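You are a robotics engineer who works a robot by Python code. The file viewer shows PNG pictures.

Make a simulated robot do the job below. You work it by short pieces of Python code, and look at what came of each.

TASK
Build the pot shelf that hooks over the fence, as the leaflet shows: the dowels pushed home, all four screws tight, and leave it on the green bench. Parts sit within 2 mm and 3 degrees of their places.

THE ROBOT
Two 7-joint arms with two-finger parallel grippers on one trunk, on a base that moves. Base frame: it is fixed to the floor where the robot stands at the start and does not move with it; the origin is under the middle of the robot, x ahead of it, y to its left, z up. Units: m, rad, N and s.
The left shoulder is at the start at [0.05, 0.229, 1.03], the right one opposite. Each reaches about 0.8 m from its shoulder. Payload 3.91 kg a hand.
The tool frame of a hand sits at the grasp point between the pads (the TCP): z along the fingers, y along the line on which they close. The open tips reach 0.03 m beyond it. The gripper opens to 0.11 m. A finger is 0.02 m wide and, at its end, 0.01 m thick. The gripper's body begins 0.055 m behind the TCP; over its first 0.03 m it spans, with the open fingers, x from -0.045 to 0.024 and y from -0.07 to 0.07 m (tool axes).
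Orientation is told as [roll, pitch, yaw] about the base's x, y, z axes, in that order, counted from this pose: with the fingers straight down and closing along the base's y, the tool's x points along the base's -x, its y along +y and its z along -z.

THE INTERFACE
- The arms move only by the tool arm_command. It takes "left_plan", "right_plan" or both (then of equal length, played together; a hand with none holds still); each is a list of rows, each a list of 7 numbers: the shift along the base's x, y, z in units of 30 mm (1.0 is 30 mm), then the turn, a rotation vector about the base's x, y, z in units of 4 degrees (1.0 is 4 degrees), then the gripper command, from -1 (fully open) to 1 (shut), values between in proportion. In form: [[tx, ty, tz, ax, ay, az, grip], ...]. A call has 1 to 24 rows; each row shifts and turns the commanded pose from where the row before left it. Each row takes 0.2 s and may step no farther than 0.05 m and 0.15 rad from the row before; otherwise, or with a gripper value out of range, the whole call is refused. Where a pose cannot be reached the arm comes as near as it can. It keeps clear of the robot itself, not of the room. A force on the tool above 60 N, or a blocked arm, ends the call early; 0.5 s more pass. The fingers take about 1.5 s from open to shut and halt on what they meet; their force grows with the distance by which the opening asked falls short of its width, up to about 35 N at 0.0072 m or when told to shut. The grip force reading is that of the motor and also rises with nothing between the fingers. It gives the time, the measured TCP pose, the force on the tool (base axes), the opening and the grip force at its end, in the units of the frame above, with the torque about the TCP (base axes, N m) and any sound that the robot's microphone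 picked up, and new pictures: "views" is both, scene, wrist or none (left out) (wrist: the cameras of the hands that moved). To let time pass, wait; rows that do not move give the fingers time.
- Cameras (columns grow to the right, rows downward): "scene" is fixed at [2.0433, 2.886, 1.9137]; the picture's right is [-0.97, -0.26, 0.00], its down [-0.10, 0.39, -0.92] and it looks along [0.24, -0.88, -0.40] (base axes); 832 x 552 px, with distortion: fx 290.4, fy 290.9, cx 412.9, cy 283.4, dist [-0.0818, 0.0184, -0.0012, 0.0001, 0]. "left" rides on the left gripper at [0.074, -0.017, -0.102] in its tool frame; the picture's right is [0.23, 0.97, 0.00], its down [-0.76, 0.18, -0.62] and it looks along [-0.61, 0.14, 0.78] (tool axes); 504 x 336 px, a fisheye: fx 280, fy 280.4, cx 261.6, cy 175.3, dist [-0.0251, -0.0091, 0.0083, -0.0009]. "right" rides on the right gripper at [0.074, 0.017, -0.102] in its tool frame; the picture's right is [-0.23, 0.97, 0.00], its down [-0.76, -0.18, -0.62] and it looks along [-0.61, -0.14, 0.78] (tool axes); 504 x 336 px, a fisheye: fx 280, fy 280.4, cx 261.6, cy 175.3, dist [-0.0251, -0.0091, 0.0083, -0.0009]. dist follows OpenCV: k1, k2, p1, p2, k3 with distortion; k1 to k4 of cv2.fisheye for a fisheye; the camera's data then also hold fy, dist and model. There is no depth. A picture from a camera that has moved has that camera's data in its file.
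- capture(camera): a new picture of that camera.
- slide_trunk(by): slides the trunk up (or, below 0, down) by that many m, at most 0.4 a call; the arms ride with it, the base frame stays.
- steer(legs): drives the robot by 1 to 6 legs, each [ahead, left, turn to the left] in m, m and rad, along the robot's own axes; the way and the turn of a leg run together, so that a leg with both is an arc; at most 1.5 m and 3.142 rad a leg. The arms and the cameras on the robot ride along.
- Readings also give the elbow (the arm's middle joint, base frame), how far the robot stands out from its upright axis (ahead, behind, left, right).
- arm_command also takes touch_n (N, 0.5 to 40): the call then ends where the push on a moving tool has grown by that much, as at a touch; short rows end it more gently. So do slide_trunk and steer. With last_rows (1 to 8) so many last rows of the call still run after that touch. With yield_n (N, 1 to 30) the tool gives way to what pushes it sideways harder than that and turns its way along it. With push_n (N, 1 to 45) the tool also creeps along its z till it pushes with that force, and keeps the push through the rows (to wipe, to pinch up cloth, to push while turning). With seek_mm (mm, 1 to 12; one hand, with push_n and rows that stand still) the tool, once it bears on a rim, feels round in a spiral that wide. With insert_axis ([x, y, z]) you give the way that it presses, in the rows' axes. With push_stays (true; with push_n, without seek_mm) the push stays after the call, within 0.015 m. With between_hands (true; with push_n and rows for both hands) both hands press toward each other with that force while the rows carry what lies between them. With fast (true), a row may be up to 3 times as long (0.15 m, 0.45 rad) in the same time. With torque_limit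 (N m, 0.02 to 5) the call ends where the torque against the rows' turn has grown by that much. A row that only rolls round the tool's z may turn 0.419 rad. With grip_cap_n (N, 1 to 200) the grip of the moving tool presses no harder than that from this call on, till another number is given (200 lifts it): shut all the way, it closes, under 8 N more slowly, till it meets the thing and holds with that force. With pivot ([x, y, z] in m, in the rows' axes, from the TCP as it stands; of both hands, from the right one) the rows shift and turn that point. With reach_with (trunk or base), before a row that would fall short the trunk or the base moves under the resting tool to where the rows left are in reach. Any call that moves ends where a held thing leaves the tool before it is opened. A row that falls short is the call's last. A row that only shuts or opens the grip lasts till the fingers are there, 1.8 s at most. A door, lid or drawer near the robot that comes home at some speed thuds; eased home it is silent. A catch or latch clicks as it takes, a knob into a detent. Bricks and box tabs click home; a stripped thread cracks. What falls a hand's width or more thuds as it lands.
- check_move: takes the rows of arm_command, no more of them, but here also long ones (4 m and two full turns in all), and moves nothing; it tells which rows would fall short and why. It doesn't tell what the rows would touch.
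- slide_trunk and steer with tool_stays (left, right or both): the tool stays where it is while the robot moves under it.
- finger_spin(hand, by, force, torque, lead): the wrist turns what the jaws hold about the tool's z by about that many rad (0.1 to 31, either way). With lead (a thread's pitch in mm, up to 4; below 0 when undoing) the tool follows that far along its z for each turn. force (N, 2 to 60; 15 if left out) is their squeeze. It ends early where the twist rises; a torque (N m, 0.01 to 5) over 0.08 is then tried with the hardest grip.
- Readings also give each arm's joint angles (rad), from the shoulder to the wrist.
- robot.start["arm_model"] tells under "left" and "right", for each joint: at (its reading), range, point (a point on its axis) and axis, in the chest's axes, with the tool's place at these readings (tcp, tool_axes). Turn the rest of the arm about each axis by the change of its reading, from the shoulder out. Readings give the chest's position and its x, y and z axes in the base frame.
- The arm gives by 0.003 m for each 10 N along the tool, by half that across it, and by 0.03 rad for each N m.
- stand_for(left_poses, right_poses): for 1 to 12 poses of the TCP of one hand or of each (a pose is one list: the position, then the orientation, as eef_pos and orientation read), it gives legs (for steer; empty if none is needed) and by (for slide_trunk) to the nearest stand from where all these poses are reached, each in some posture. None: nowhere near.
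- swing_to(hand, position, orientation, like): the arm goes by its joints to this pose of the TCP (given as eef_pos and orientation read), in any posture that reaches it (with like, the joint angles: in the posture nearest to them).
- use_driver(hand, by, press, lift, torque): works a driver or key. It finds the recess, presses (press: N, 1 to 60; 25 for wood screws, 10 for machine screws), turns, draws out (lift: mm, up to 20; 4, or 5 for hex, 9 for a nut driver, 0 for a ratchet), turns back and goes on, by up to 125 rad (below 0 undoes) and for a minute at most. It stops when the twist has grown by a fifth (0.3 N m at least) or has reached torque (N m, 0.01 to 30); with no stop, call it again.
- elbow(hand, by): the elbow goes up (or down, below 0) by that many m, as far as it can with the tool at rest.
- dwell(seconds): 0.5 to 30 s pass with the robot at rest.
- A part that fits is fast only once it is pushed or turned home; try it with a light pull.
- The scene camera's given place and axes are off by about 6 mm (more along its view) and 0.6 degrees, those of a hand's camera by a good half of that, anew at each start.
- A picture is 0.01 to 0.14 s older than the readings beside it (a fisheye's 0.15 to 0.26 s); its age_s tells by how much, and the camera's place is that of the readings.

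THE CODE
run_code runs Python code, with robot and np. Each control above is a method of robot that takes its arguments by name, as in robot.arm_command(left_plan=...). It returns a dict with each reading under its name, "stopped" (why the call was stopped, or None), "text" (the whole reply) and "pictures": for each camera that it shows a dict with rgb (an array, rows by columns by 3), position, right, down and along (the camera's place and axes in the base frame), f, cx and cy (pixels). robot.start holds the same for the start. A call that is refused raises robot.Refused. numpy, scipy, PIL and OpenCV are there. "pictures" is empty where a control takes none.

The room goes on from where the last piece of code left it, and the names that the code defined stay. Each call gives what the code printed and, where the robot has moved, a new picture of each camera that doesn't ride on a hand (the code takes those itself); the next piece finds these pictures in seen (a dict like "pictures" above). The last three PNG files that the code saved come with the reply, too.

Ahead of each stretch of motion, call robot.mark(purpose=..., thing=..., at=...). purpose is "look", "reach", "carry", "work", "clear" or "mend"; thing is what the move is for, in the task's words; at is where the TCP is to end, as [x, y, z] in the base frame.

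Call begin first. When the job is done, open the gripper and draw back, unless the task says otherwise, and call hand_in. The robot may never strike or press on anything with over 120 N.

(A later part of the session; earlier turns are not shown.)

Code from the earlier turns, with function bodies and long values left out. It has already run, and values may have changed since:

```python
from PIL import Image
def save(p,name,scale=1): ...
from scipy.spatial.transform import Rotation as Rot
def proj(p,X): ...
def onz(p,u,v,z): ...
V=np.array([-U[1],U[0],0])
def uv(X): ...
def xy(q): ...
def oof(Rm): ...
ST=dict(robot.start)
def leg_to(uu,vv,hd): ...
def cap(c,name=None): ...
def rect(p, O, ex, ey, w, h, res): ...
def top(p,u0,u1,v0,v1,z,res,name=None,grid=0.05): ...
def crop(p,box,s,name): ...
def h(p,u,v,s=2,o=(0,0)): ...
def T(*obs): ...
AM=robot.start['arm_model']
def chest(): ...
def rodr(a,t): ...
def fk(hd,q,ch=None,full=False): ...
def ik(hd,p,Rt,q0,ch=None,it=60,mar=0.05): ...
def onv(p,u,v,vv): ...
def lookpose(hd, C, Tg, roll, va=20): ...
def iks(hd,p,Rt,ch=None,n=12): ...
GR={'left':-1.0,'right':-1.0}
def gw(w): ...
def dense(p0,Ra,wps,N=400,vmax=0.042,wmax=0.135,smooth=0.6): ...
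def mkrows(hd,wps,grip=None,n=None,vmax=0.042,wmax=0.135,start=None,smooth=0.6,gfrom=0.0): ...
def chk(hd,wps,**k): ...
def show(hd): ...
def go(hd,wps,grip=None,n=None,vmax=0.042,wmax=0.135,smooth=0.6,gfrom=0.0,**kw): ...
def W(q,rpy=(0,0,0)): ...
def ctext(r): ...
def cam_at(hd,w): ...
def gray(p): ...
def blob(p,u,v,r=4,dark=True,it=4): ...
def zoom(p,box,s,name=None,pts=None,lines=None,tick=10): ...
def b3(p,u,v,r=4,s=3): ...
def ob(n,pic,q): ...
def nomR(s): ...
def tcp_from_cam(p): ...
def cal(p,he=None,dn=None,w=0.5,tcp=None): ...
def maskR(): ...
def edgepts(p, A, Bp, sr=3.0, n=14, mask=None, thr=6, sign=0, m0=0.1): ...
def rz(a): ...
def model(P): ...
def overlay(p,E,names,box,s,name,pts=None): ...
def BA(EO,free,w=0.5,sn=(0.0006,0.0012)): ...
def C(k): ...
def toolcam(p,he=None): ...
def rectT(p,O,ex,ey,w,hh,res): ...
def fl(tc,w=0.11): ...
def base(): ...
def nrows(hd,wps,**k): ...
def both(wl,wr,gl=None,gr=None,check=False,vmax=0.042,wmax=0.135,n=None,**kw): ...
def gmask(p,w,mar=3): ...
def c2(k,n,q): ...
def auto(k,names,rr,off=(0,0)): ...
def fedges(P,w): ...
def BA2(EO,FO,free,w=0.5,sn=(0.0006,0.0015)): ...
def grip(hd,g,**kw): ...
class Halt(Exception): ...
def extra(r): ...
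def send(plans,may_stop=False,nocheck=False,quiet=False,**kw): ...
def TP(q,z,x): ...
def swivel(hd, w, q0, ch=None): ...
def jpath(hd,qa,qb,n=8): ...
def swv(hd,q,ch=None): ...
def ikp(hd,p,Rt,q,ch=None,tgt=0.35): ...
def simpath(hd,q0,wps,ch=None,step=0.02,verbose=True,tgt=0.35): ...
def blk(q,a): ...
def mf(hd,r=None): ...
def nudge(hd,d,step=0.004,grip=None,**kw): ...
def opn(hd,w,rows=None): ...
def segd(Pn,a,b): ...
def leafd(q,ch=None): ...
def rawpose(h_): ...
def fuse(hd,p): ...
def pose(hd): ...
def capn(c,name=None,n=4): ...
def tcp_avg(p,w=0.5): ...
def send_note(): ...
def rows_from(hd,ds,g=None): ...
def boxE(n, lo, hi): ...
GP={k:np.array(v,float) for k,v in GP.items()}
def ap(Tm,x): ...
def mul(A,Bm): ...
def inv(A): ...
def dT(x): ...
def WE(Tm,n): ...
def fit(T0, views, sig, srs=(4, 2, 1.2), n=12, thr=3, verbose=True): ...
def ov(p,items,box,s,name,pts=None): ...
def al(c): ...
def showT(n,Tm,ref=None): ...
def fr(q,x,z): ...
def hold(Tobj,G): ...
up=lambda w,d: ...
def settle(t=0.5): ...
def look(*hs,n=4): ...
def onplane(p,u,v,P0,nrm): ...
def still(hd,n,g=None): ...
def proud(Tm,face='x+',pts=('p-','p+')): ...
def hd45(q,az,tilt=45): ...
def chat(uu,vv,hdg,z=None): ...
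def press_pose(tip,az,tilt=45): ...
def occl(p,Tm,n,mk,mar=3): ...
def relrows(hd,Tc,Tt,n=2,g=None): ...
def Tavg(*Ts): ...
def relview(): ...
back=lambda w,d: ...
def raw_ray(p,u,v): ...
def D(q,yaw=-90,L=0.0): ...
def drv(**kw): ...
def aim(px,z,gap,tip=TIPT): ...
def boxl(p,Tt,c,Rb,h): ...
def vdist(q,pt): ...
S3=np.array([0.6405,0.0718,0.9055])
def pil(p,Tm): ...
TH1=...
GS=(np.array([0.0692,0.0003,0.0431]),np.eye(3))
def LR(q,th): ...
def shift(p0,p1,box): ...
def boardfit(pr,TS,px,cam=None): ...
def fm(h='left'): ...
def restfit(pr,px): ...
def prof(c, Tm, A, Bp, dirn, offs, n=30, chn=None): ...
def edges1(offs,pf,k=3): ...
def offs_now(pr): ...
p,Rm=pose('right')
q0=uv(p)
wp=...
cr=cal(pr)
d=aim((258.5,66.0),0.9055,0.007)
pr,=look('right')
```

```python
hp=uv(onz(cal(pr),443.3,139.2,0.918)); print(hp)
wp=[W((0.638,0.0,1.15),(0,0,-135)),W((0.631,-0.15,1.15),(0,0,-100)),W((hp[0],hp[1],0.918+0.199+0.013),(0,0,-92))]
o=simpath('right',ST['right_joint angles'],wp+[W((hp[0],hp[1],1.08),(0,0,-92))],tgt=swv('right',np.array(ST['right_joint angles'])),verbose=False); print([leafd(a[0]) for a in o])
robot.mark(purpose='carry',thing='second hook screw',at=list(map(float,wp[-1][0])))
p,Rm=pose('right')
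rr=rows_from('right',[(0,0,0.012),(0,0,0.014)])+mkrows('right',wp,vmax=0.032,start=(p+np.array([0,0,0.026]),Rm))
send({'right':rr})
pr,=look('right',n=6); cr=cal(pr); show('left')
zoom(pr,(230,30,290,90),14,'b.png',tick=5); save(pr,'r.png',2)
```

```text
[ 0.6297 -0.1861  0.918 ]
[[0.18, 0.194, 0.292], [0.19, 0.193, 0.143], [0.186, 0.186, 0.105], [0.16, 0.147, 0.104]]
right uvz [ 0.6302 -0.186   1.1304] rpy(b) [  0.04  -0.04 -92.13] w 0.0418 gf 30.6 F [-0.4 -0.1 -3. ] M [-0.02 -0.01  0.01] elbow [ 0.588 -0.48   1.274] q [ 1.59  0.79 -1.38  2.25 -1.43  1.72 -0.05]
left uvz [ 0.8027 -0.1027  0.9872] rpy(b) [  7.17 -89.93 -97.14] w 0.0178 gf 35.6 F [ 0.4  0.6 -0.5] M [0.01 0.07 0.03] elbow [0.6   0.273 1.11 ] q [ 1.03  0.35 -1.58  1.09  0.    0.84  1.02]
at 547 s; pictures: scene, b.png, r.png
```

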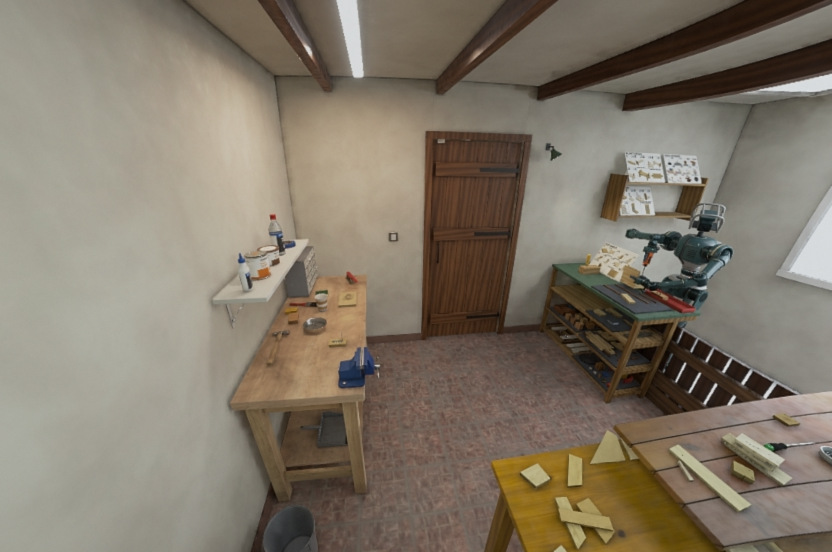

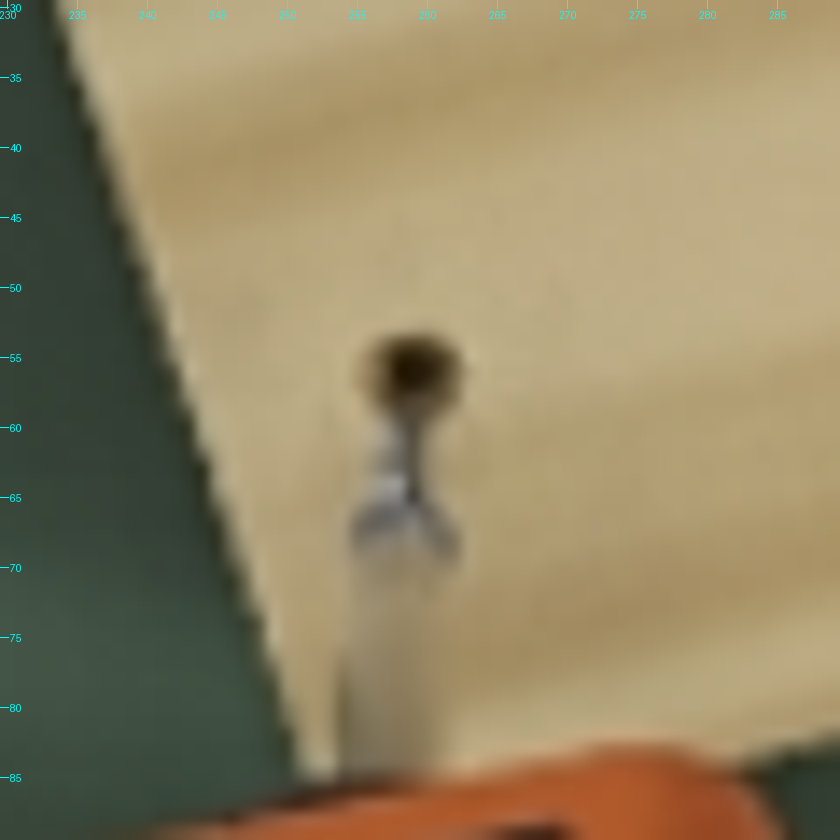

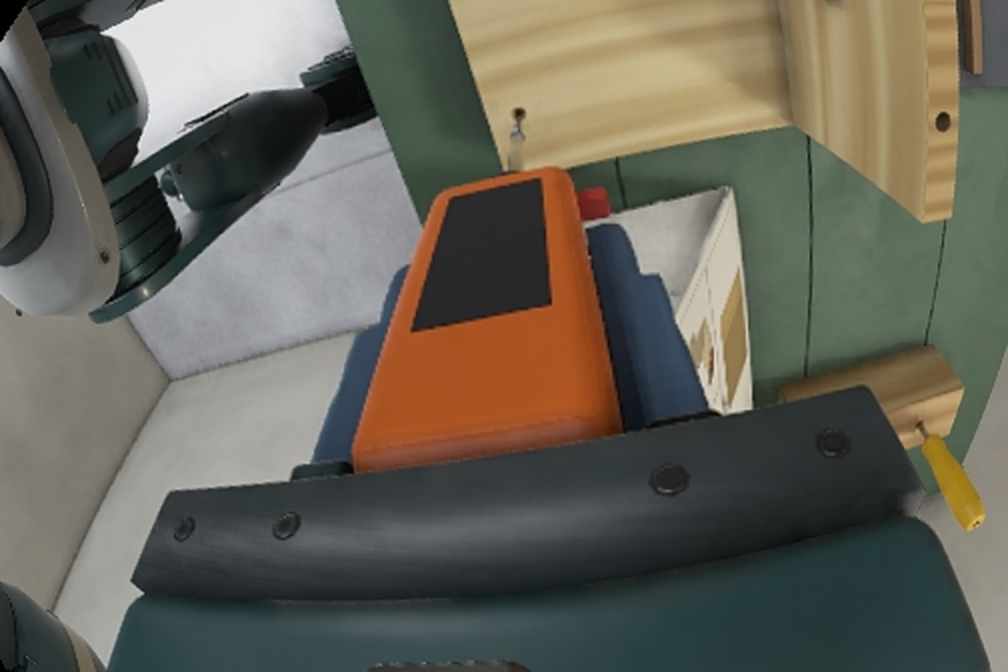

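```python
d=aim((258.8,56.4),0.918,0.007,np.array([0.0002,-0.0001,0.1995]))
p,Rm=pose('right')
robot.mark(purpose='work',thing='second hook screw',at=list(map(float,p+xy(d)+np.array([0,0,-0.042]))))
nudge('right',d,step=0.004)
r=drv(by=120,press=25,lift=15)
pr,=look('right',n=6); cr=cal(pr)
zoom(pr,(230,30,290,90),14,'b.png',tick=5); save(pr,'r.png',2)
```

```text
target [ 0.6305 -0.1864  0.918 ] tip [ 0.6301 -0.1856  0.9311] move [ 0.0003 -0.0008 -0.0061]
right uvz [ 0.6307 -0.1873  1.1251] rpy(b) [  0.08  -0.02 -92.13] w 0.0418 gf 30.8 F [ 0.3  0.9 -3.6] M [-0.03 -0.05 -0.01] elbow [ 0.584 -0.481  1.271] q [ 1.58  0.79 -1.39  2.26 -1.45  1.71 -0.05]
stopped: the driver has come to a stand: the screw is home, or wants a harder push
['turned: 0.0']
right uvz [ 0.6288 -0.1866  1.0844] rpy(b) [  0.26   0.4  -90.85] w 0.0418 gf 30.5 F [-0.   0.8 -3.6] M [-0.01  0.   -0.01] elbow [ 0.581 -0.479  1.25 ] q [ 1.48  0.81 -1.44  2.28 -1.57  1.66 -0.08]
left uvz [ 0.8027 -0.1028  0.9874] rpy(b) [  33.71  -89.94 -123.61] w 0.0178 gf 35.1 F [ 0.3 -0.  -1.3] M [-0.08  0.02 -0.06] elbow [0.6   0.273 1.11 ] q [ 1.03  0.35 -1.58  1.09  0.    0.84  1.02]
at 575 s; pictures: scene, b.png, r.png
```

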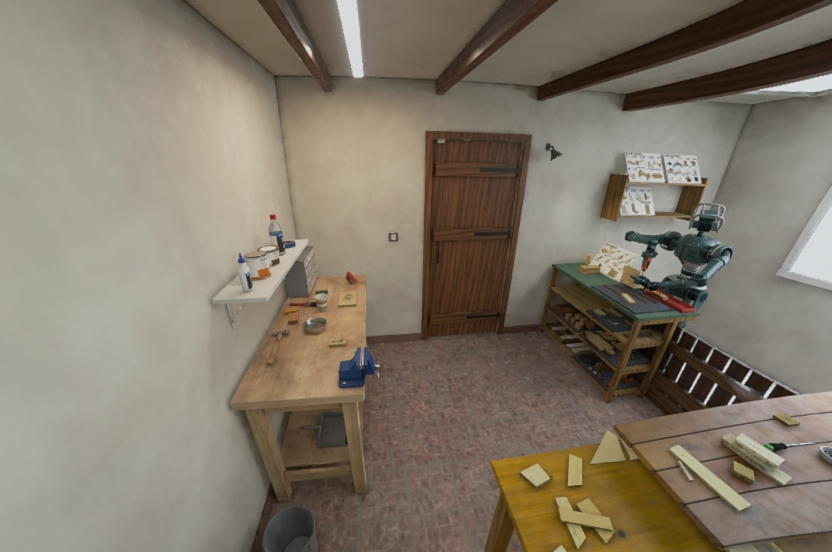

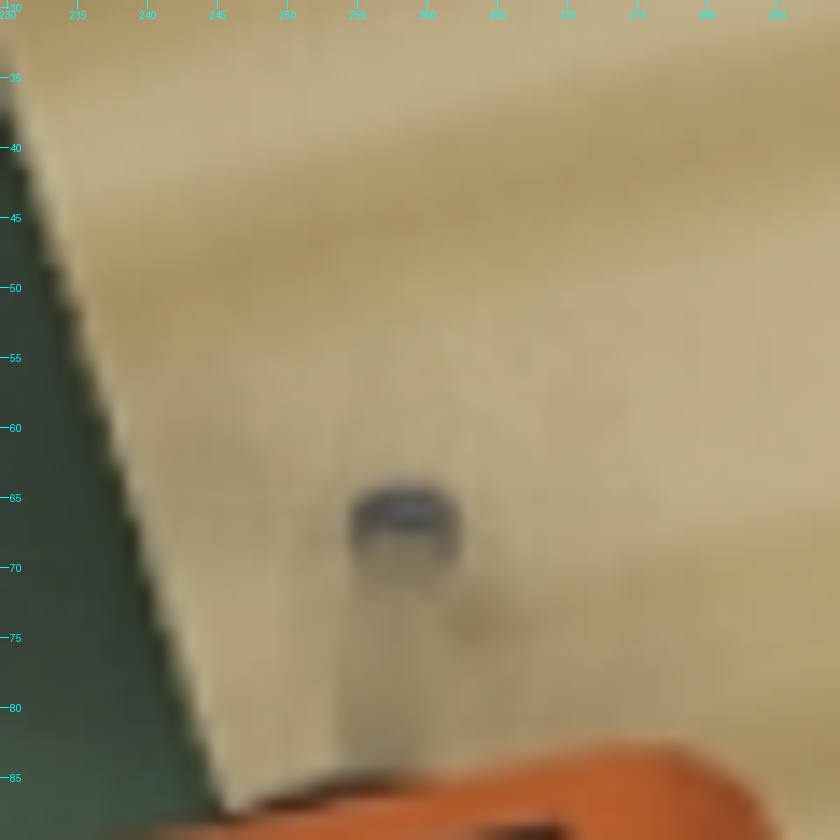

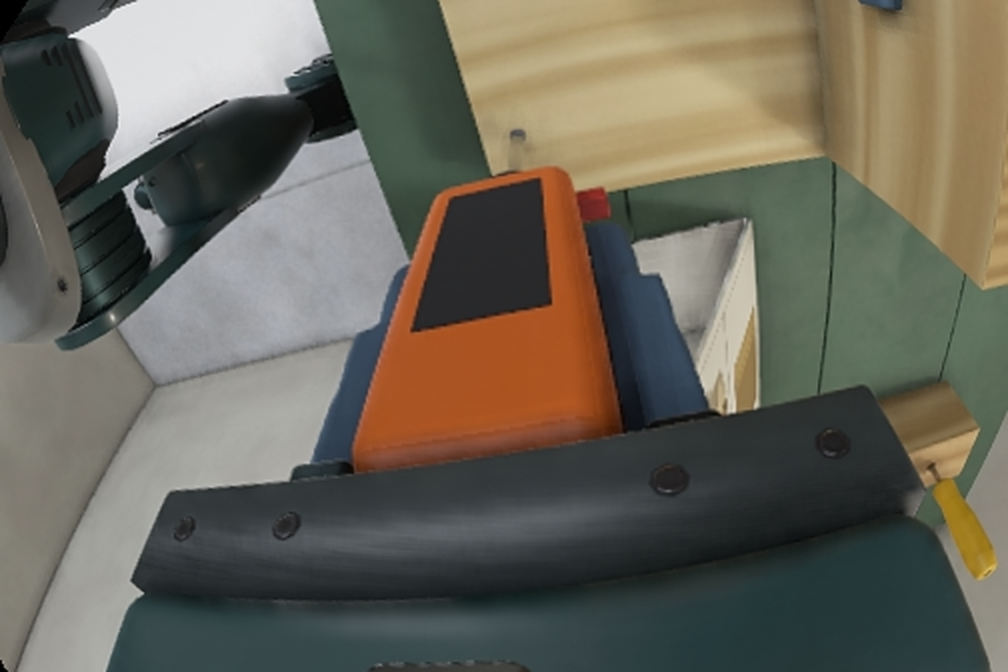

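```python
PS4=pr
p,Rm=pose('right'); q0=uv(p)
wp=[W((q0[0]+0.002,q0[1],q0[2]+0.035),(0,0,-92)),W((0.69,-0.21,1.225),(0,0,-105)),W((0.78,-0.33,1.255),(0,0,-135)),W((0.85,-0.50,1.19),(0,0,-170)),W((0.8585,-0.537,1.112),(0,0,-180))]
o=simpath('right',ST['right_joint angles'],wp+[W((0.8585,-0.537,1.03),(0,0,-180))],tgt=swv('right',np.array(ST['right_joint angles']))); print([leafd(a[0]) for a in o])
print(ctext(chk('right',wp+[W((0.8585,-0.537,1.03),(0,0,-180))])))
```

```text
[ 0.63 -0.19  1.12] q [ 1.57  0.79 -1.39  2.26 -1.46  1.71 -0.05] err 0.0 elbow [ 0.58 -0.48  1.27]
   [ 0.69 -0.21  1.23] q [ 1.81  0.77 -1.35  1.94 -1.26  1.86 -0.06] err 0.0 elbow [ 0.58 -0.48  1.32]
   [ 0.78 -0.33  1.25] q [ 1.94  0.87 -1.52  1.53 -1.34  1.91 -0.08] err 0.0 elbow [ 0.55 -0.5   1.34]
   [ 0.85 -0.5   1.19] q [ 1.81  0.89 -1.59  0.96 -1.55  1.8  -0.1 ] err 0.0 elbow [ 0.56 -0.5   1.31]
   [ 0.86 -0.54  1.11] q [ 1.62  0.9  -1.5   0.85 -1.62  1.67 -0.04] err 0.0001 elbow [ 0.56 -0.5   1.27]
   [ 0.86 -0.54  1.03] q [ 1.4   0.9  -1.39  0.85 -1.68  1.54 -0.05] err 0.0001 elbow [ 0.56 -0.5   1.23]
[[0.142, 0.142, 0.104], [0.199, 0.2, 0.146], [0.223, 0.223, 0.208], [0.195, 0.194, 0.236], [0.157, 0.152, 0.208], [0.12, 0.103, 0.17]]
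every row is in reach
at 575 s; pictures: scene
```

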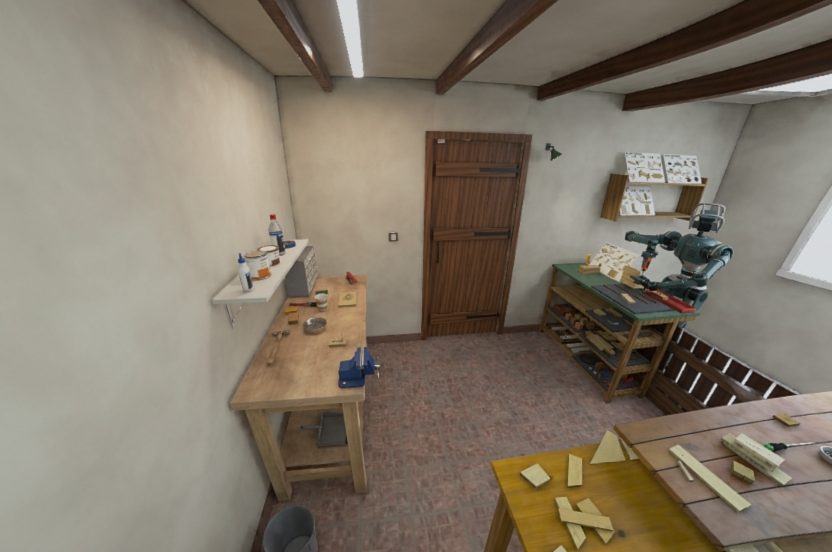

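```python
robot.mark(purpose='carry',thing='driver back to its holder',at=list(map(float,xy((0.8585,-0.537,1.033)))))
go('right',wp,vmax=0.038)
pr,=look('right',n=10); cr=cal(pr); print(leafd(ST['right_joint angles']))
TS=mul(pose('left'),GS)
zoom(pr,(230,30,290,90),12,'b.png',tick=5); ov(cr,[(TH1,['t+','t-'])],(0,0,504,336),2,'r.png'); print(proj(cr,ap(TH1,GP['t+'])))
```

```text
right uvz [ 0.8585 -0.5367  1.1119] rpy(b) [  -0.13   -0.11 -179.9 ] w 0.0418 gf 30.4 F [-0.3  0.6 -3.7] M [-0.01  0.   -0.03] elbow [ 0.556 -0.503  1.29 ] q [ 1.7   0.9  -1.7   0.85 -1.49  1.61 -0.04]
  err mm [-0.   0.3 -0.1] deg [0.13 0.11 0.1 ]
[0.174, 0.166, 0.208]
[[108.8891 234.6563]]
at 579 s; pictures: scene, b.png, r.png
```

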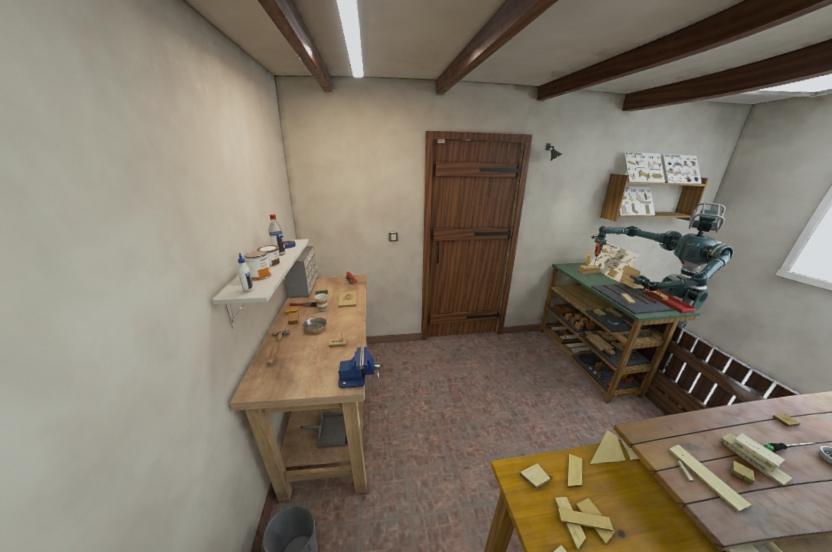

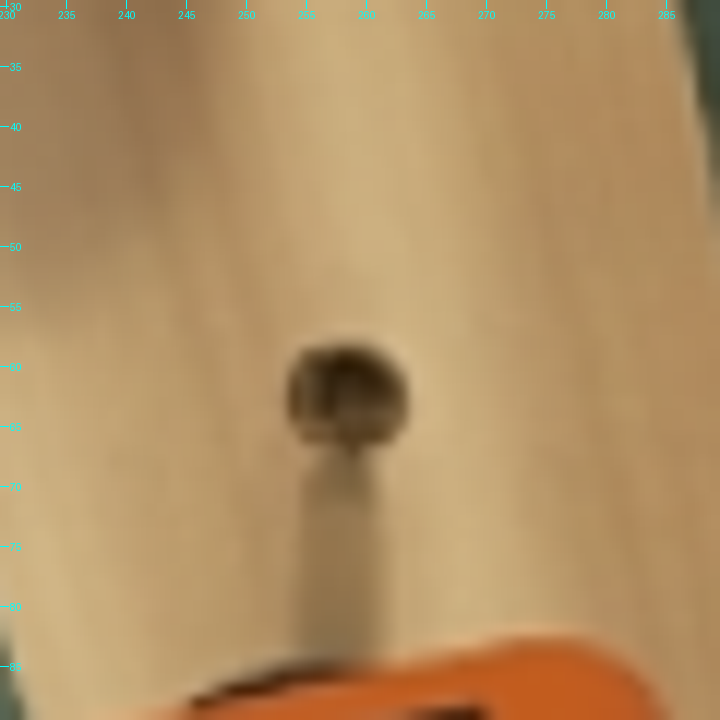

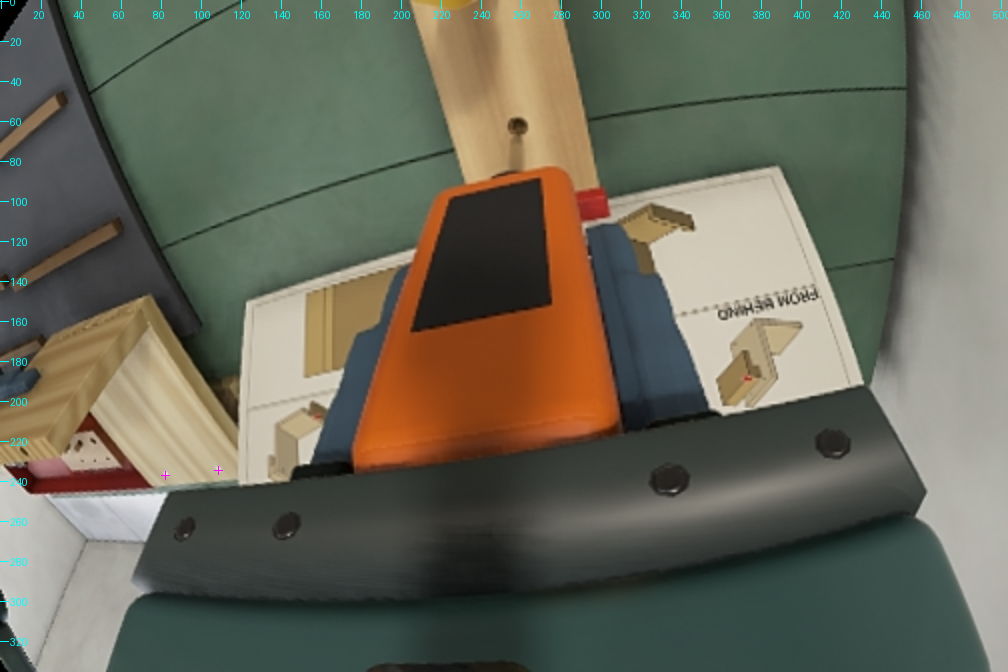

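```python
Tb=fit(TH1,[(cr,['Bx-y-','Bx-z+','Bx-z-'],{},None)],[.002,.002,.002,.003,.003,.003]); 
a=ov(cr,[(Tb,['t+','t-','Bx-y-','Bx-z+','Bx-z-'])],(70,215,130,250),14,None); b=zoom(pr,(70,215,130,250),14,tick=5)
Wd=Image.new('RGB',(840,980)); Wd.paste(a,(0,0)); Wd.paste(b,(0,490)); Wd.save('a.png')
for k in ('t+','t-'): print(proj(cr,ap(Tb,GP[k])),proj(cr,ap(Tb,GP[k]+[-0.002,0,0])))
```

```text
fit d mm [-0.82 -4.93  1.59] deg [-0.03 -0.01 -0.02] sd [1.28 1.61 1.58] [0.17 0.16 0.16] {(0, 'Bx-y-'): (-0.14, 0.09, 9), (0, 'Bx-z+'): (-0.05, 0.36, 10), (0, 'Bx-z-'): (-0.06, 0.35, 9)}
[[110.701  236.5859]] [[110.3661 237.3681]]
[[ 84.1637 238.9179]] [[ 83.8179 239.6407]]
at 579 s; pictures: a.png
```

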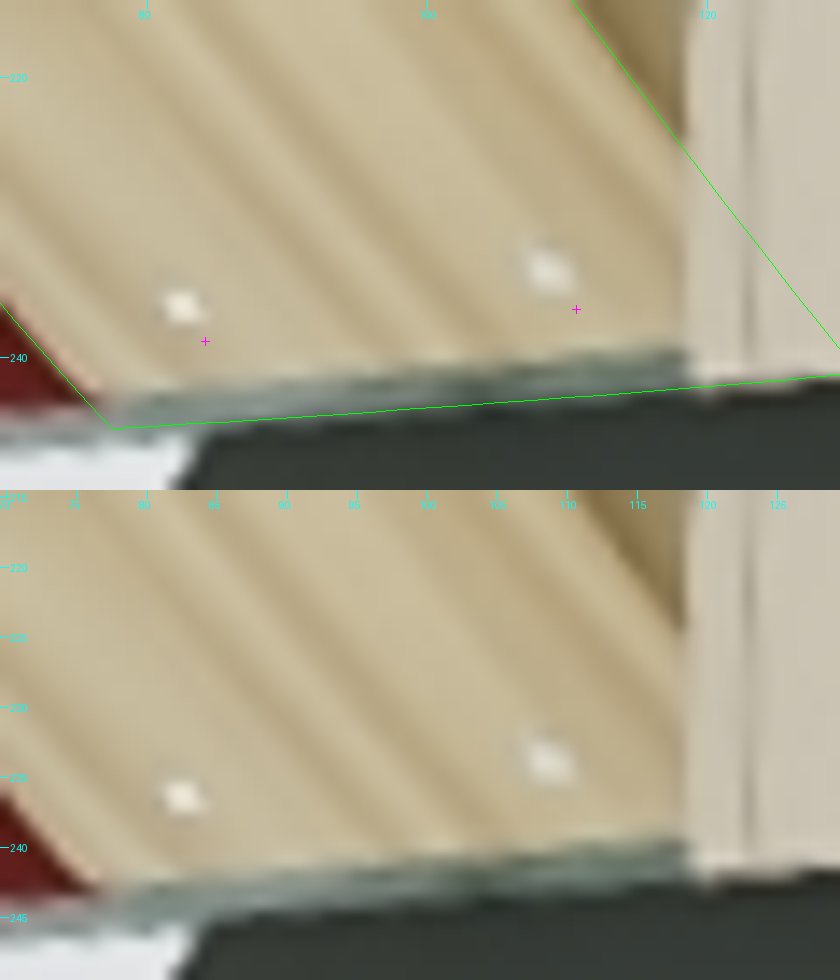

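```python
d=aim((258.4,62.6),0.9295,0.008,np.array([0,-0.0003,0.166]))
p,Rm=pose('right'); z0=uv(p)[2]+d[2]
rows=rows_from('right',[d*0.5,d*0.5,(0,0,-0.006),(0,0,-0.010)])
send({'right':rows},quiet=True)
dz=1.041-(z0-0.016)
r=nudge('right',(0,0,dz),step=0.008,touch_n=3,may_stop=True)
r=nudge('right',(0,0,-0.010),step=0.001,touch_n=1.5,may_stop=True)
pr,=look('right'); show('right'); print(uv(np.array(ST['right_mean force']))); save(pr,'r.png',2)
```

```text
target [ 0.858  -0.5363  0.9295] tip [ 0.8581 -0.5359  0.9462] move [-0.0001 -0.0004 -0.0087]
right uvz [ 0.8586 -0.5365  1.0403] rpy(b) [  -0.08   -0.28 -179.88] w 0.0418 gf 30.1 F [-1.4 -0.2 -3. ] M [0.08 0.22 0.02] elbow [ 0.56  -0.502  1.261] q [ 1.56  0.89 -1.7   0.83 -1.48  1.47 -0.05]
NOTE: stopped in row 3 (right hand): the force on the tool changed by as much as was asked; the commanded pose now lies on the row's line, as far along as the tool got ["stopped in row 3 (right hand): the force on the tool changed by as much as was asked; the commanded pose now lies on the row's line, as far along as the tool got"]
right uvz [ 0.8585 -0.5364  1.0404] rpy(b) [   0.03   -0.12 -179.83] w 0.0418 gf 30.5 F [-1.1 -0.5 -3.7] M [0.03 0.14 0.01] elbow [ 0.559 -0.502  1.26 ] q [ 1.56  0.89 -1.7   0.84 -1.49  1.46 -0.05]
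right uvz [ 0.8588 -0.5364  1.0404] rpy(b) [   0.02   -0.37 -179.91] w 0.0418 gf 30.6 F [-0.7 -0.  -3. ] M [0.04 0.21 0.03] elbow [ 0.561 -0.502  1.258] q [ 1.56  0.89 -1.7   0.83 -1.48  1.47 -0.05]
[-1.5278  0.214  -3.18  ]
at 585 s; pictures: scene, r.png
```

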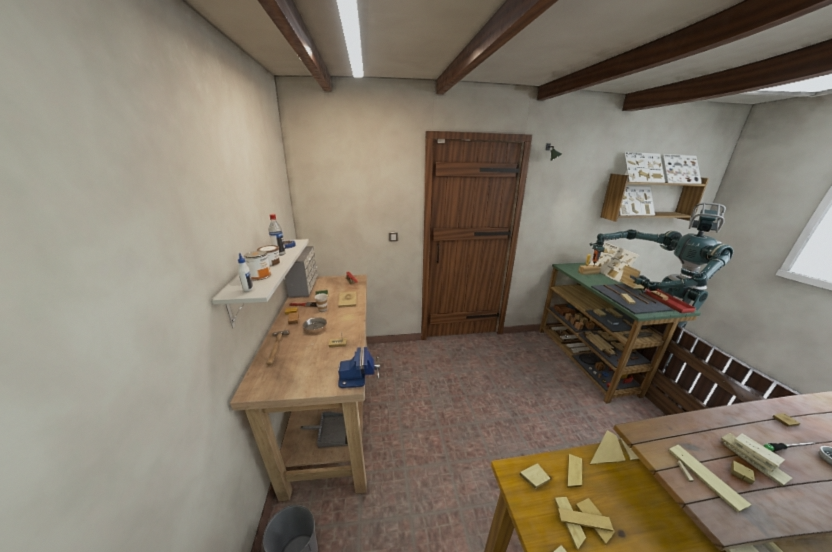

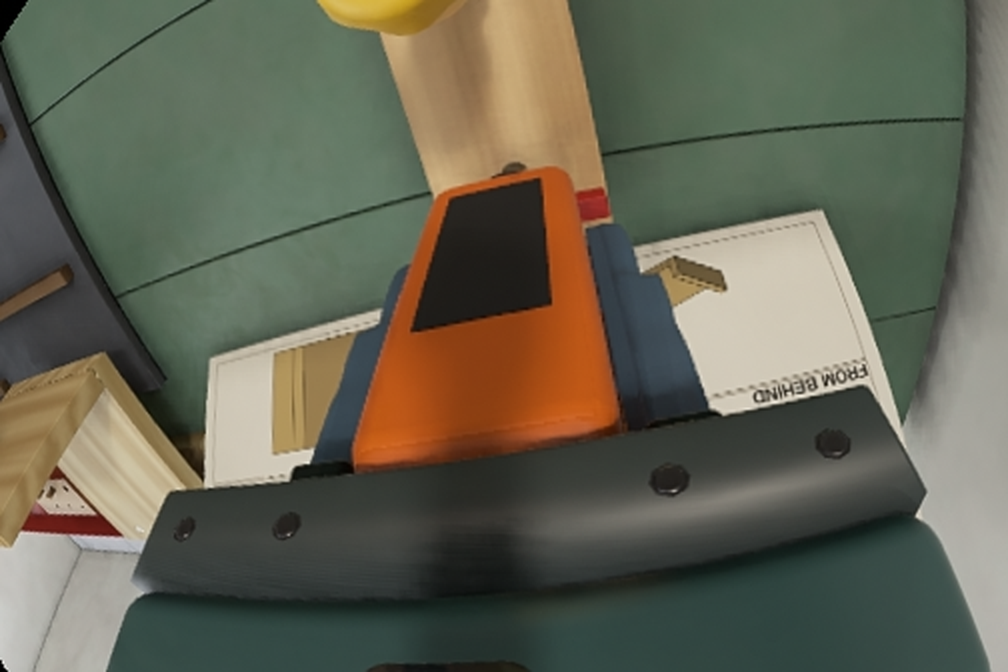

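```python
send({'right':rows_from('right',[(-0.0008,0,-0.002),(0,0,-0.003),(0,0,-0.0015),(0,0,0),(0,0,0)])})
print(uv(np.array(ST['right_mean force'])))
```

```text
right uvz [ 0.8581 -0.5367  1.0345] rpy(b) [  -0.05   -0.01 -179.83] w 0.0418 gf 30.7 F [-0.7  0.6 -2.2] M [0.09 0.14 0.01] elbow [ 0.559 -0.502  1.258] q [ 1.55  0.89 -1.7   0.84 -1.48  1.45 -0.05]
[-0.9716  0.3472 -2.63  ]
at 586 s; pictures: scene
```

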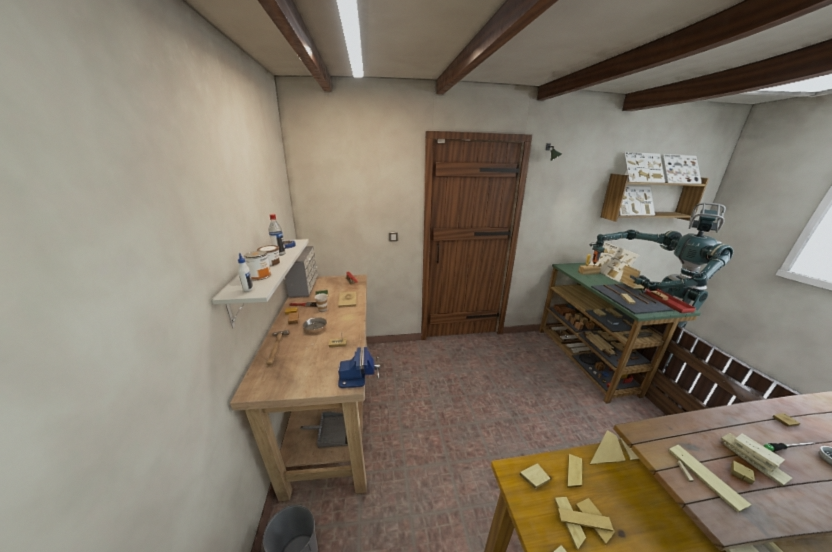

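```python
send({'right':rows_from('right',[(-0.0003,0,-0.0013),(0,0,0),(0,0,0)])}); print(uv(np.array(ST['right_mean force'])))
robot.mark(purpose='clear',thing='driver',at=list(map(float,xy((0.858,-0.537,1.14)))))
opn('right',0.068)
pr,=look('right'); save(pr,'r.png',2); show('right'); print(uv(np.array(ST['right_mean force'])))
print(np.round(AM['right']['range'],2).tolist(),np.round(AM['left']['range'],2).tolist())
```

```text
right uvz [ 0.8586 -0.5369  1.0336] rpy(b) [  -0.02   -0.01 -179.85] w 0.0418 gf 30.7 F [-1.4  0.8 -2.3] M [0.08 0.08 0.01] elbow [ 0.561 -0.502  1.259] q [ 1.54  0.89 -1.7   0.84 -1.48  1.45 -0.05]
[-0.8672  0.5419 -2.46  ]
right uvz [ 0.8583 -0.5362  1.0327] rpy(b) [  -0.04   -0.02 -179.87] w 0.0676 gf 0.0 F [-0.   0.2 -0.4] M [-0.01 -0.06  0.01] elbow [ 0.561 -0.504  1.259] q [ 1.54  0.9  -1.7   0.84 -1.48  1.45 -0.05]
[0.7083 0.2099 0.4   ]
[[-1.15, 2.97], [-0.4, 2.57], [-2.57, 2.57], [0.03, 2.51], [-2.86, 2.86], [-2.01, 2.01], [-3.0, 3.0]] [[-1.15, 2.97], [-0.4, 2.57], [-2.57, 2.57], [0.03, 2.51], [-2.86, 2.86], [-2.01, 2.01], [-3.0, 3.0]]
at 588 s; pictures: scene, r.png
```

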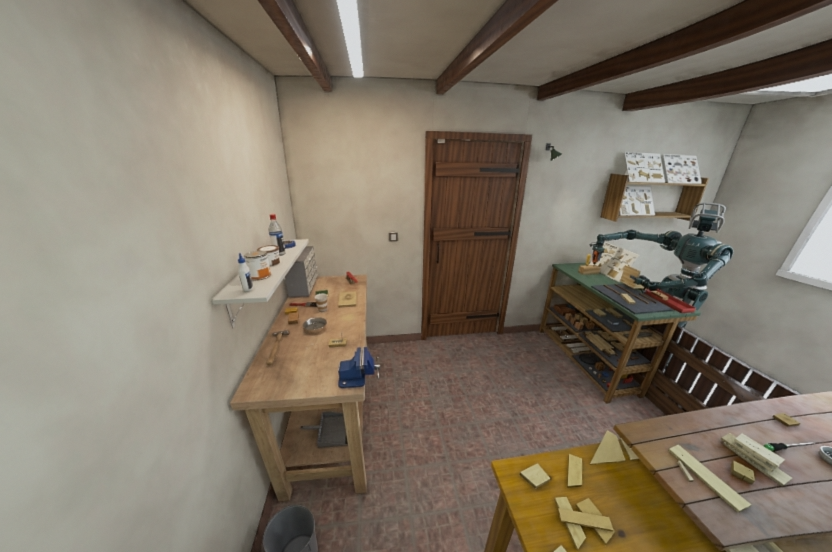

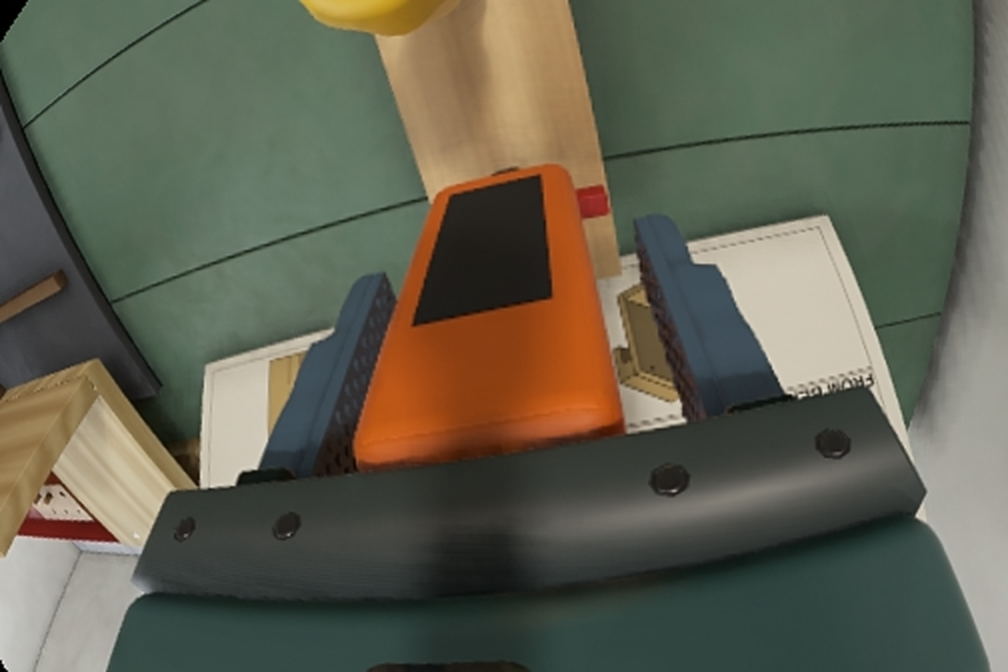

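```python
TS=mul(pose('left'),GS); showT('TS',TS)
fc=uv(ap(TS,np.array([-0.14,0,0.008]))); print(fc)
wp=[W((0.858,-0.536,1.10),(0,0,-180)),W((0.857,-0.53,1.15),(0,0,-178)),W((0.83,-0.36,1.17),(0,0,-135)),W((fc[0],fc[1]-0.02,1.135),(0,0,-95)),W((fc[0],fc[1],1.105),(0,0,-90))]
robot.mark(purpose='reach',thing='shelf, by its front edge',at=list(map(float,xy((fc[0],fc[1],1.036)))))
go('right',wp,grip=gw(0.045),gfrom=0.4,vmax=0.04)
pr,=look('right',n=6); cr=cal(pr); TS=mul(pose('left'),GS)
ov(cr,[(TS,al('SB')+['f+','f-'])],(0,0,504,336),2,'r.png'); ov(cr,[(TS,['f+','f-'])],(200,20,330,200),6,'a.png')
```

```text
TS at [ 0.8031 -0.1459  0.9182] axes [[-0.0007, -0.0001, -1.0], [1.0, 0.0016, -0.0007], [0.0016, -1.0, 0.0001]]
[ 0.8033 -0.1539  1.0582]
right uvz [ 0.8028 -0.1556  1.1044] rpy(b) [ -0.1   -0.14 -90.19] w 0.0449 gf 0.1 F [ 0.4 -0.2  1.4] M [-0.02  0.02  0.04] elbow [ 0.632 -0.402  1.294] q [ 1.66  0.49 -1.62  1.52 -1.49  1.57 -0.54]
  err mm [-0.5 -1.7 -0.6] deg [-0.14  0.1  -0.19]
at 592 s; pictures: scene, r.png, a.png
```

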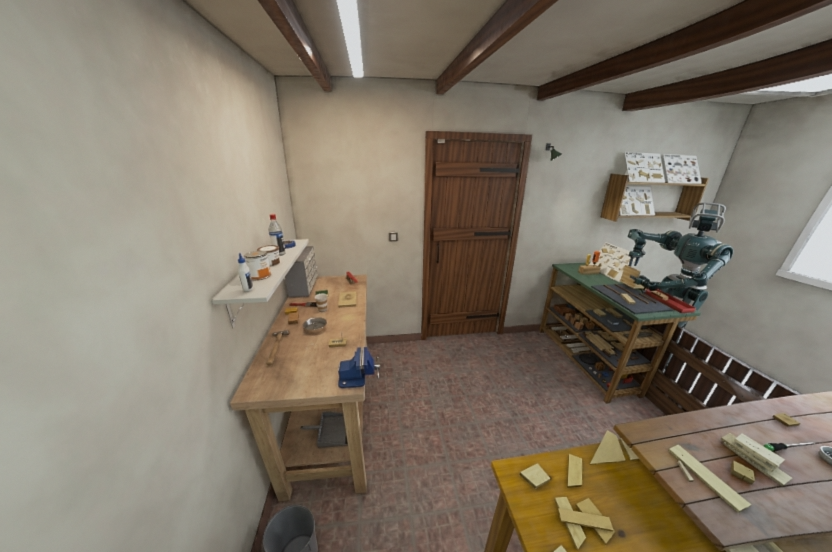

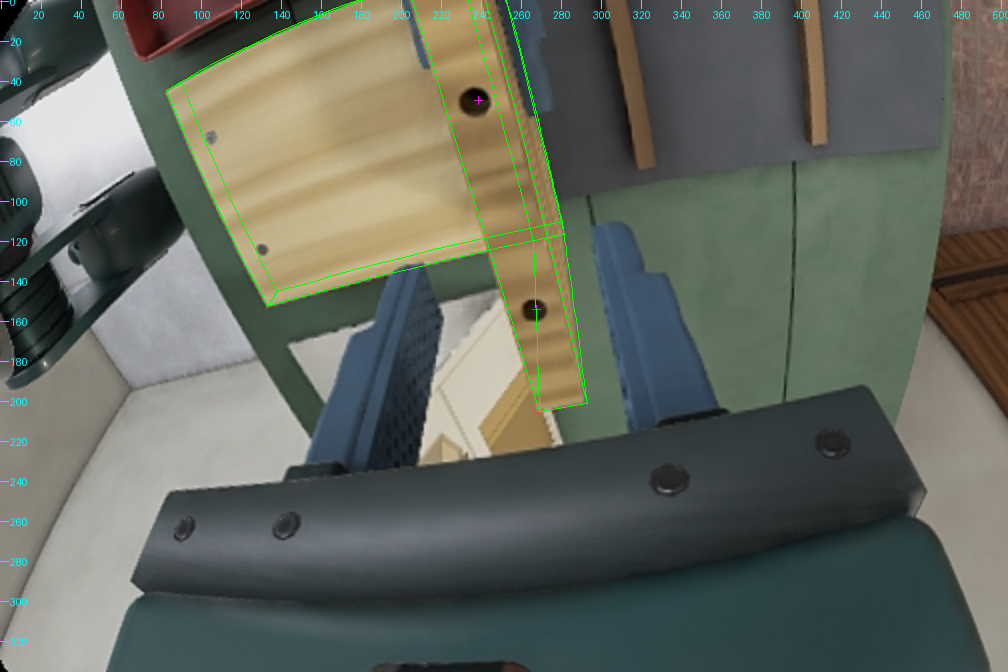

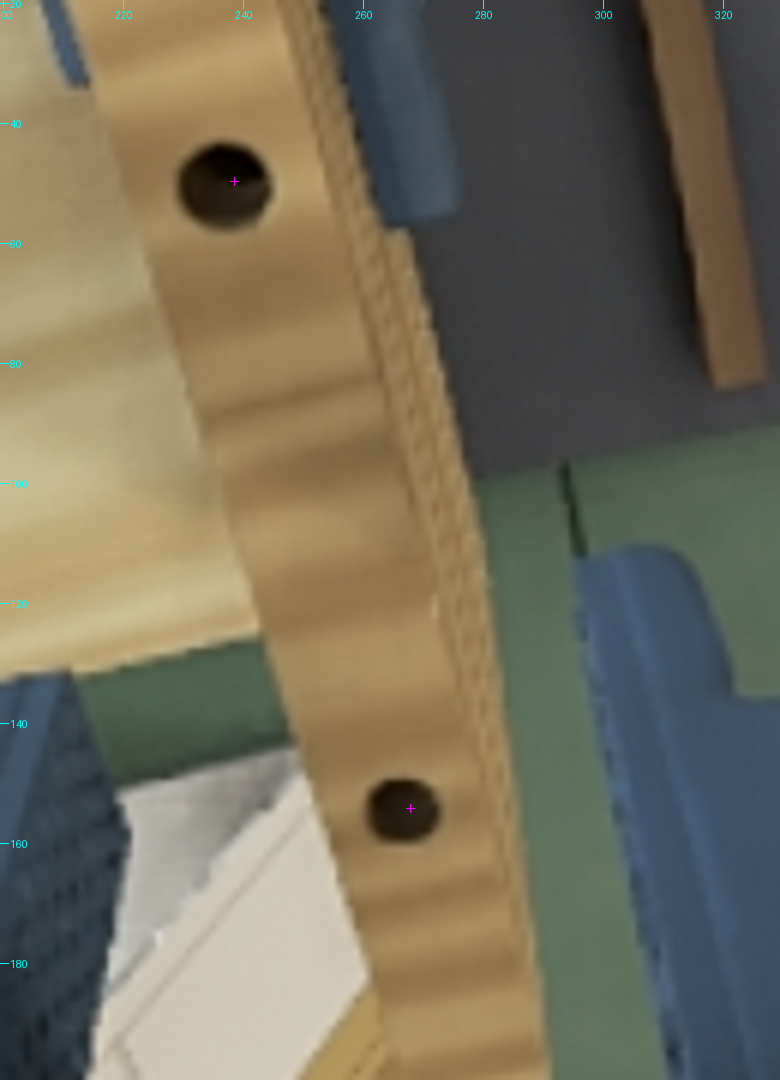

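```python
TA=fit(TS,[(cr,['Sx-y-','Sx-z+','Bx-y-','Bx-z+','Bx-z-'],{'f-':(236.9,50.3),'f+':(266.6,154.5)},None)],[.002,.002,.002,.005,.005,.005]); showT('TA',TA,TS)
fc=uv(ap(TA,np.array([-0.14,0,0.008]))); print(fc)
tg=W((fc[0],fc[1],1.036),(0,0,-90))
go('right',[tg],vmax=0.03)
grip('right',1.0)
pr,=look('right'); show('right'); show('left')
TS=mul(pose('left'),GS); showT('TS',TS,TA)
```

```text
fit d mm [ 0.68 -1.12  0.37] deg [-0.09 -0.04 -0.09] sd [0.35 0.24 0.3 ] [0.11 0.11 0.08] {(0, 'f-'): (0.15, 0.0), (0, 'f+'): (0.05, -0.18), (0, 'Sx-y-'): (0.18, 0.41, 11), (0, 'Sx-z+'): (0.1, 0.3, 12), (0, 'Bx-y-'): (-0.02, 0.05, 12), (0, 'Bx-z+'): (-0.07, 0.12, 10), (0, 'Bx-z-'): (0.02, 0.07, 7)}
TA mm [ 0.68 -1.12  0.37] deg [-0.09 -0.04 -0.09]
[ 0.8031 -0.154   1.0577]
right uvz [ 0.8031 -0.1552  1.035 ] rpy(b) [ -0.12  -0.05 -89.89] w 0.0449 gf 0.0 F [-0.6  0.5  0.4] M [ 0.02  0.01 -0.01] elbow [ 0.635 -0.4    1.258] q [ 1.55  0.49 -1.67  1.51 -1.58  1.46 -0.54]
  err mm [ 0.  -1.2 -1. ] deg [-0.05  0.12  0.11]
right uvz [ 0.8034 -0.1553  1.0348] rpy(b) [ -0.08  -0.07 -89.89] w 0.0178 gf 34.7 F [ 0.3 -0.5  0. ] M [-0.    0.02 -0.02] elbow [ 0.635 -0.4    1.258] q [ 1.55  0.49 -1.67  1.51 -1.59  1.46 -0.54]
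right uvz [ 0.8034 -0.1553  1.0348] rpy(b) [ -0.08  -0.07 -89.89] w 0.0178 gf 34.7 F [-0.1  0.5  0.3] M [-0.01 -0.03  0.01] elbow [ 0.635 -0.4    1.258] q [ 1.55  0.49 -1.67  1.51 -1.59  1.46 -0.54]
left uvz [ 0.8035 -0.1027  0.9876] rpy(b) [159.44 -89.95 110.71] w 0.0178 gf 35.1 F [ 2.  -0.5 -2.2] M [0.26 0.01 0.01] elbow [0.601 0.269 1.114] q [ 1.02  0.35 -1.58  1.08  0.    0.84  1.02]
TS mm [-0.68  1.11 -0.34] deg [0.09 0.04 0.09]
at 595 s; pictures: scene
```

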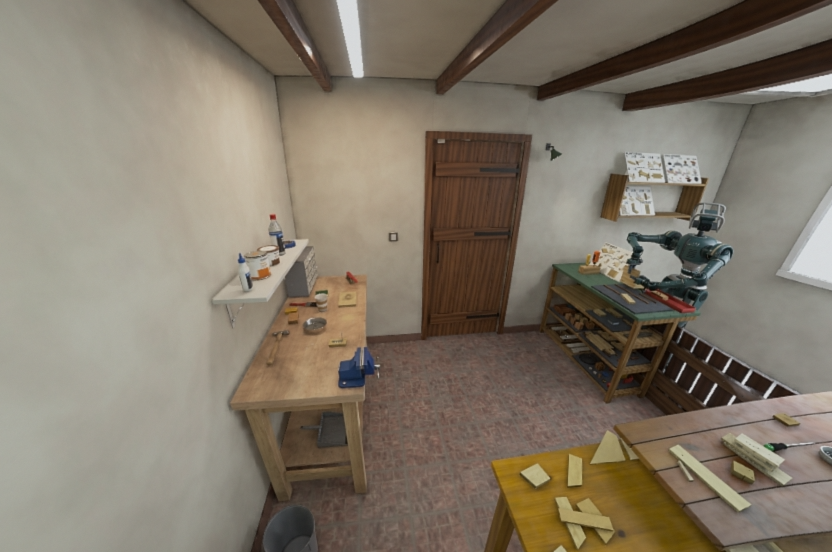

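```python
GRA=mul(inv(pose('right')),TA); print(GRA[0])
def tilted(al_,sh):
    c=ap(TA,np.array([0.058,-0.111,0.])); Rt=Rot.from_rotvec(V*np.radians(al_)).as_matrix()
    return (c+Rt@(TA[0]-c)+xy(sh),Rt@TA[1])
TT=tilted(13.5,(-0.022,0.005,0)); print(uv(ap(TT,np.array([0.018,0.009,0.]))),uv(ap(TT,GP['f-'])))
wr=[hold(tilted(13.5*s,(-0.022*min(1,s*1.4),0.005*min(1,s*1.4),0)),GRA) for s in (0.25,0.5,0.75,1.0)]
pL,RL=pose('left')
wl=[LR((0.815,0.04,1.02),140),LR((0.825,0.09,1.035),70),LR((0.83,0.12,1.03),0)]
p1=pL+xy((0,0.085,0.016))
l1=rows_from('left',[(0,0.012,0.005),(0,0.033,0.006),(0,0.04,0.005)],gw(0.045))
GR['left']=gw(0.045)
l2=mkrows('left',wl,n=21,start=(p1,RL),wmax=0.148); GR['left']=1.0
print(max(np.linalg.norm(r_[3:6])*np.radians(4) for r_ in l2))
simpath('left',ST['left_joint angles'],[(p1,RL)]+wl,tgt=swv('left',np.array(ST['left_joint angles'])));
simpath('right',ST['right_joint angles'],[wr[-1],back(wr[-1],0.08)],tgt=swv('right',np.array(ST['right_joint angles'])));
```

```text
[ 0.0092 -0.0004  0.1171]
[ 0.7958 -0.1412  0.8706] [ 0.824  -0.106   1.0263]
0.15706583586187428
   [ 0.8  -0.02  1.  ] q [ 0.99  0.55 -1.47  1.19 -0.11  0.95  1.11] err 0.0001 elbow [0.58 0.33 1.12]
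   [0.82 0.04 1.02] q [ 0.99  0.64 -1.39  1.16 -0.17  1.08  0.48] err 0.0 elbow [0.56 0.36 1.13]
   [0.82 0.09 1.03] q [ 1.    0.7  -1.33  1.1  -0.2   1.2  -0.69] err 0.0002 elbow [0.56 0.37 1.14]
   [0.83 0.12 1.03] q [ 0.99  0.7  -1.3   1.01 -0.22  1.3  -1.92] err 0.0002 elbow [0.55 0.37 1.13]
   [ 0.82 -0.15  1.  ] q [ 1.48  0.33 -1.67  1.14 -1.42  1.57 -0.76] err 0.0 elbow [ 0.65 -0.35  1.24]
   [ 0.84 -0.15  1.08] q [ 1.6   0.3  -1.64  1.05 -1.35  1.71 -0.8 ] err 0.0 elbow [ 0.65 -0.34  1.28]
at 595 s; pictures: none, as the robot has not moved
```

```python
robot.mark(purpose='clear',thing='shelf (left hand lets go)',at=list(map(float,wl[-1][0])))
opn('left',0.045)
send({'left':rows_from('left',[(0,0.012,0.005),(0,0.033,0.006),(0,0.04,0.005)])})
l2=mkrows('left',wl,n=23,wmax=0.148)
assert max(np.linalg.norm(r_[3:6])*np.radians(4) for r_ in l2)<0.1495
r2=mkrows('right',wr,n=14)+[[0,0,0,0,0,0,1.0]]*9
robot.mark(purpose='carry',thing='assembly down onto the mat, front edge up',at=list(map(float,wr[-1][0])))
send({'left':l2,'right':r2})
pr,pl=look('right','left',n=6); show('right'); print(uv(np.array(ST['right_mean force'])))
TB=mul(pose('right'),GRA); showT('TB',TB,TT)
ov(cal(pr),[(TB,al('SB')+['f+','f-','t+','t-'])],(0,0,504,336),2,'r.png'); ov(cal(pl),[(TB,al('SBHP')+['f+','f-'])],(0,0,504,336),2,'l.png')
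```

```text
left uvz [ 0.8028 -0.0183  1.0028] rpy(b) [-161.16  -89.97   71.36] w 0.045 gf 0.2 F [ 1.1 -1.  -0.1] M [-0.03  0.02  0.01] elbow [0.582 0.335 1.128] q [ 1.04  0.56 -1.57  1.19 -0.    0.94  1.05]
left uvz [0.8306 0.1198 1.0304] rpy(b) [-139.62   89.85  -49.36] w 0.045 gf 0.0 F [-0.6  0.1  0.3] M [0. 0. 0.] elbow [0.541 0.355 1.095] q [ 0.8   0.63 -0.89  1.01 -0.55  1.36 -1.76]
right uvz [ 0.8185 -0.1489  1.0057] rpy(b) [-13.02  -0.01 -89.68] w 0.0178 gf 34.7 F [2.4 0.4 0.3] M [-0.05 -0.27 -0.03] elbow [ 0.649 -0.353  1.237] q [ 1.48  0.33 -1.68  1.16 -1.43  1.57 -0.75]
right uvz [ 0.8184 -0.1488  1.0057] rpy(b) [-13.     0.01 -89.68] w 0.0178 gf 34.8 F [ 1.9 -0.2  0. ] M [-0.06 -0.2   0.03] elbow [ 0.649 -0.353  1.237] q [ 1.48  0.33 -1.68  1.16 -1.43  1.56 -0.75]
[2.1196 0.2844 0.03  ]
TB mm [-1.6   0.01 -1.55] deg [-0.2  -0.    0.58]
at 602 s; pictures: scene, r.png, l.png
```

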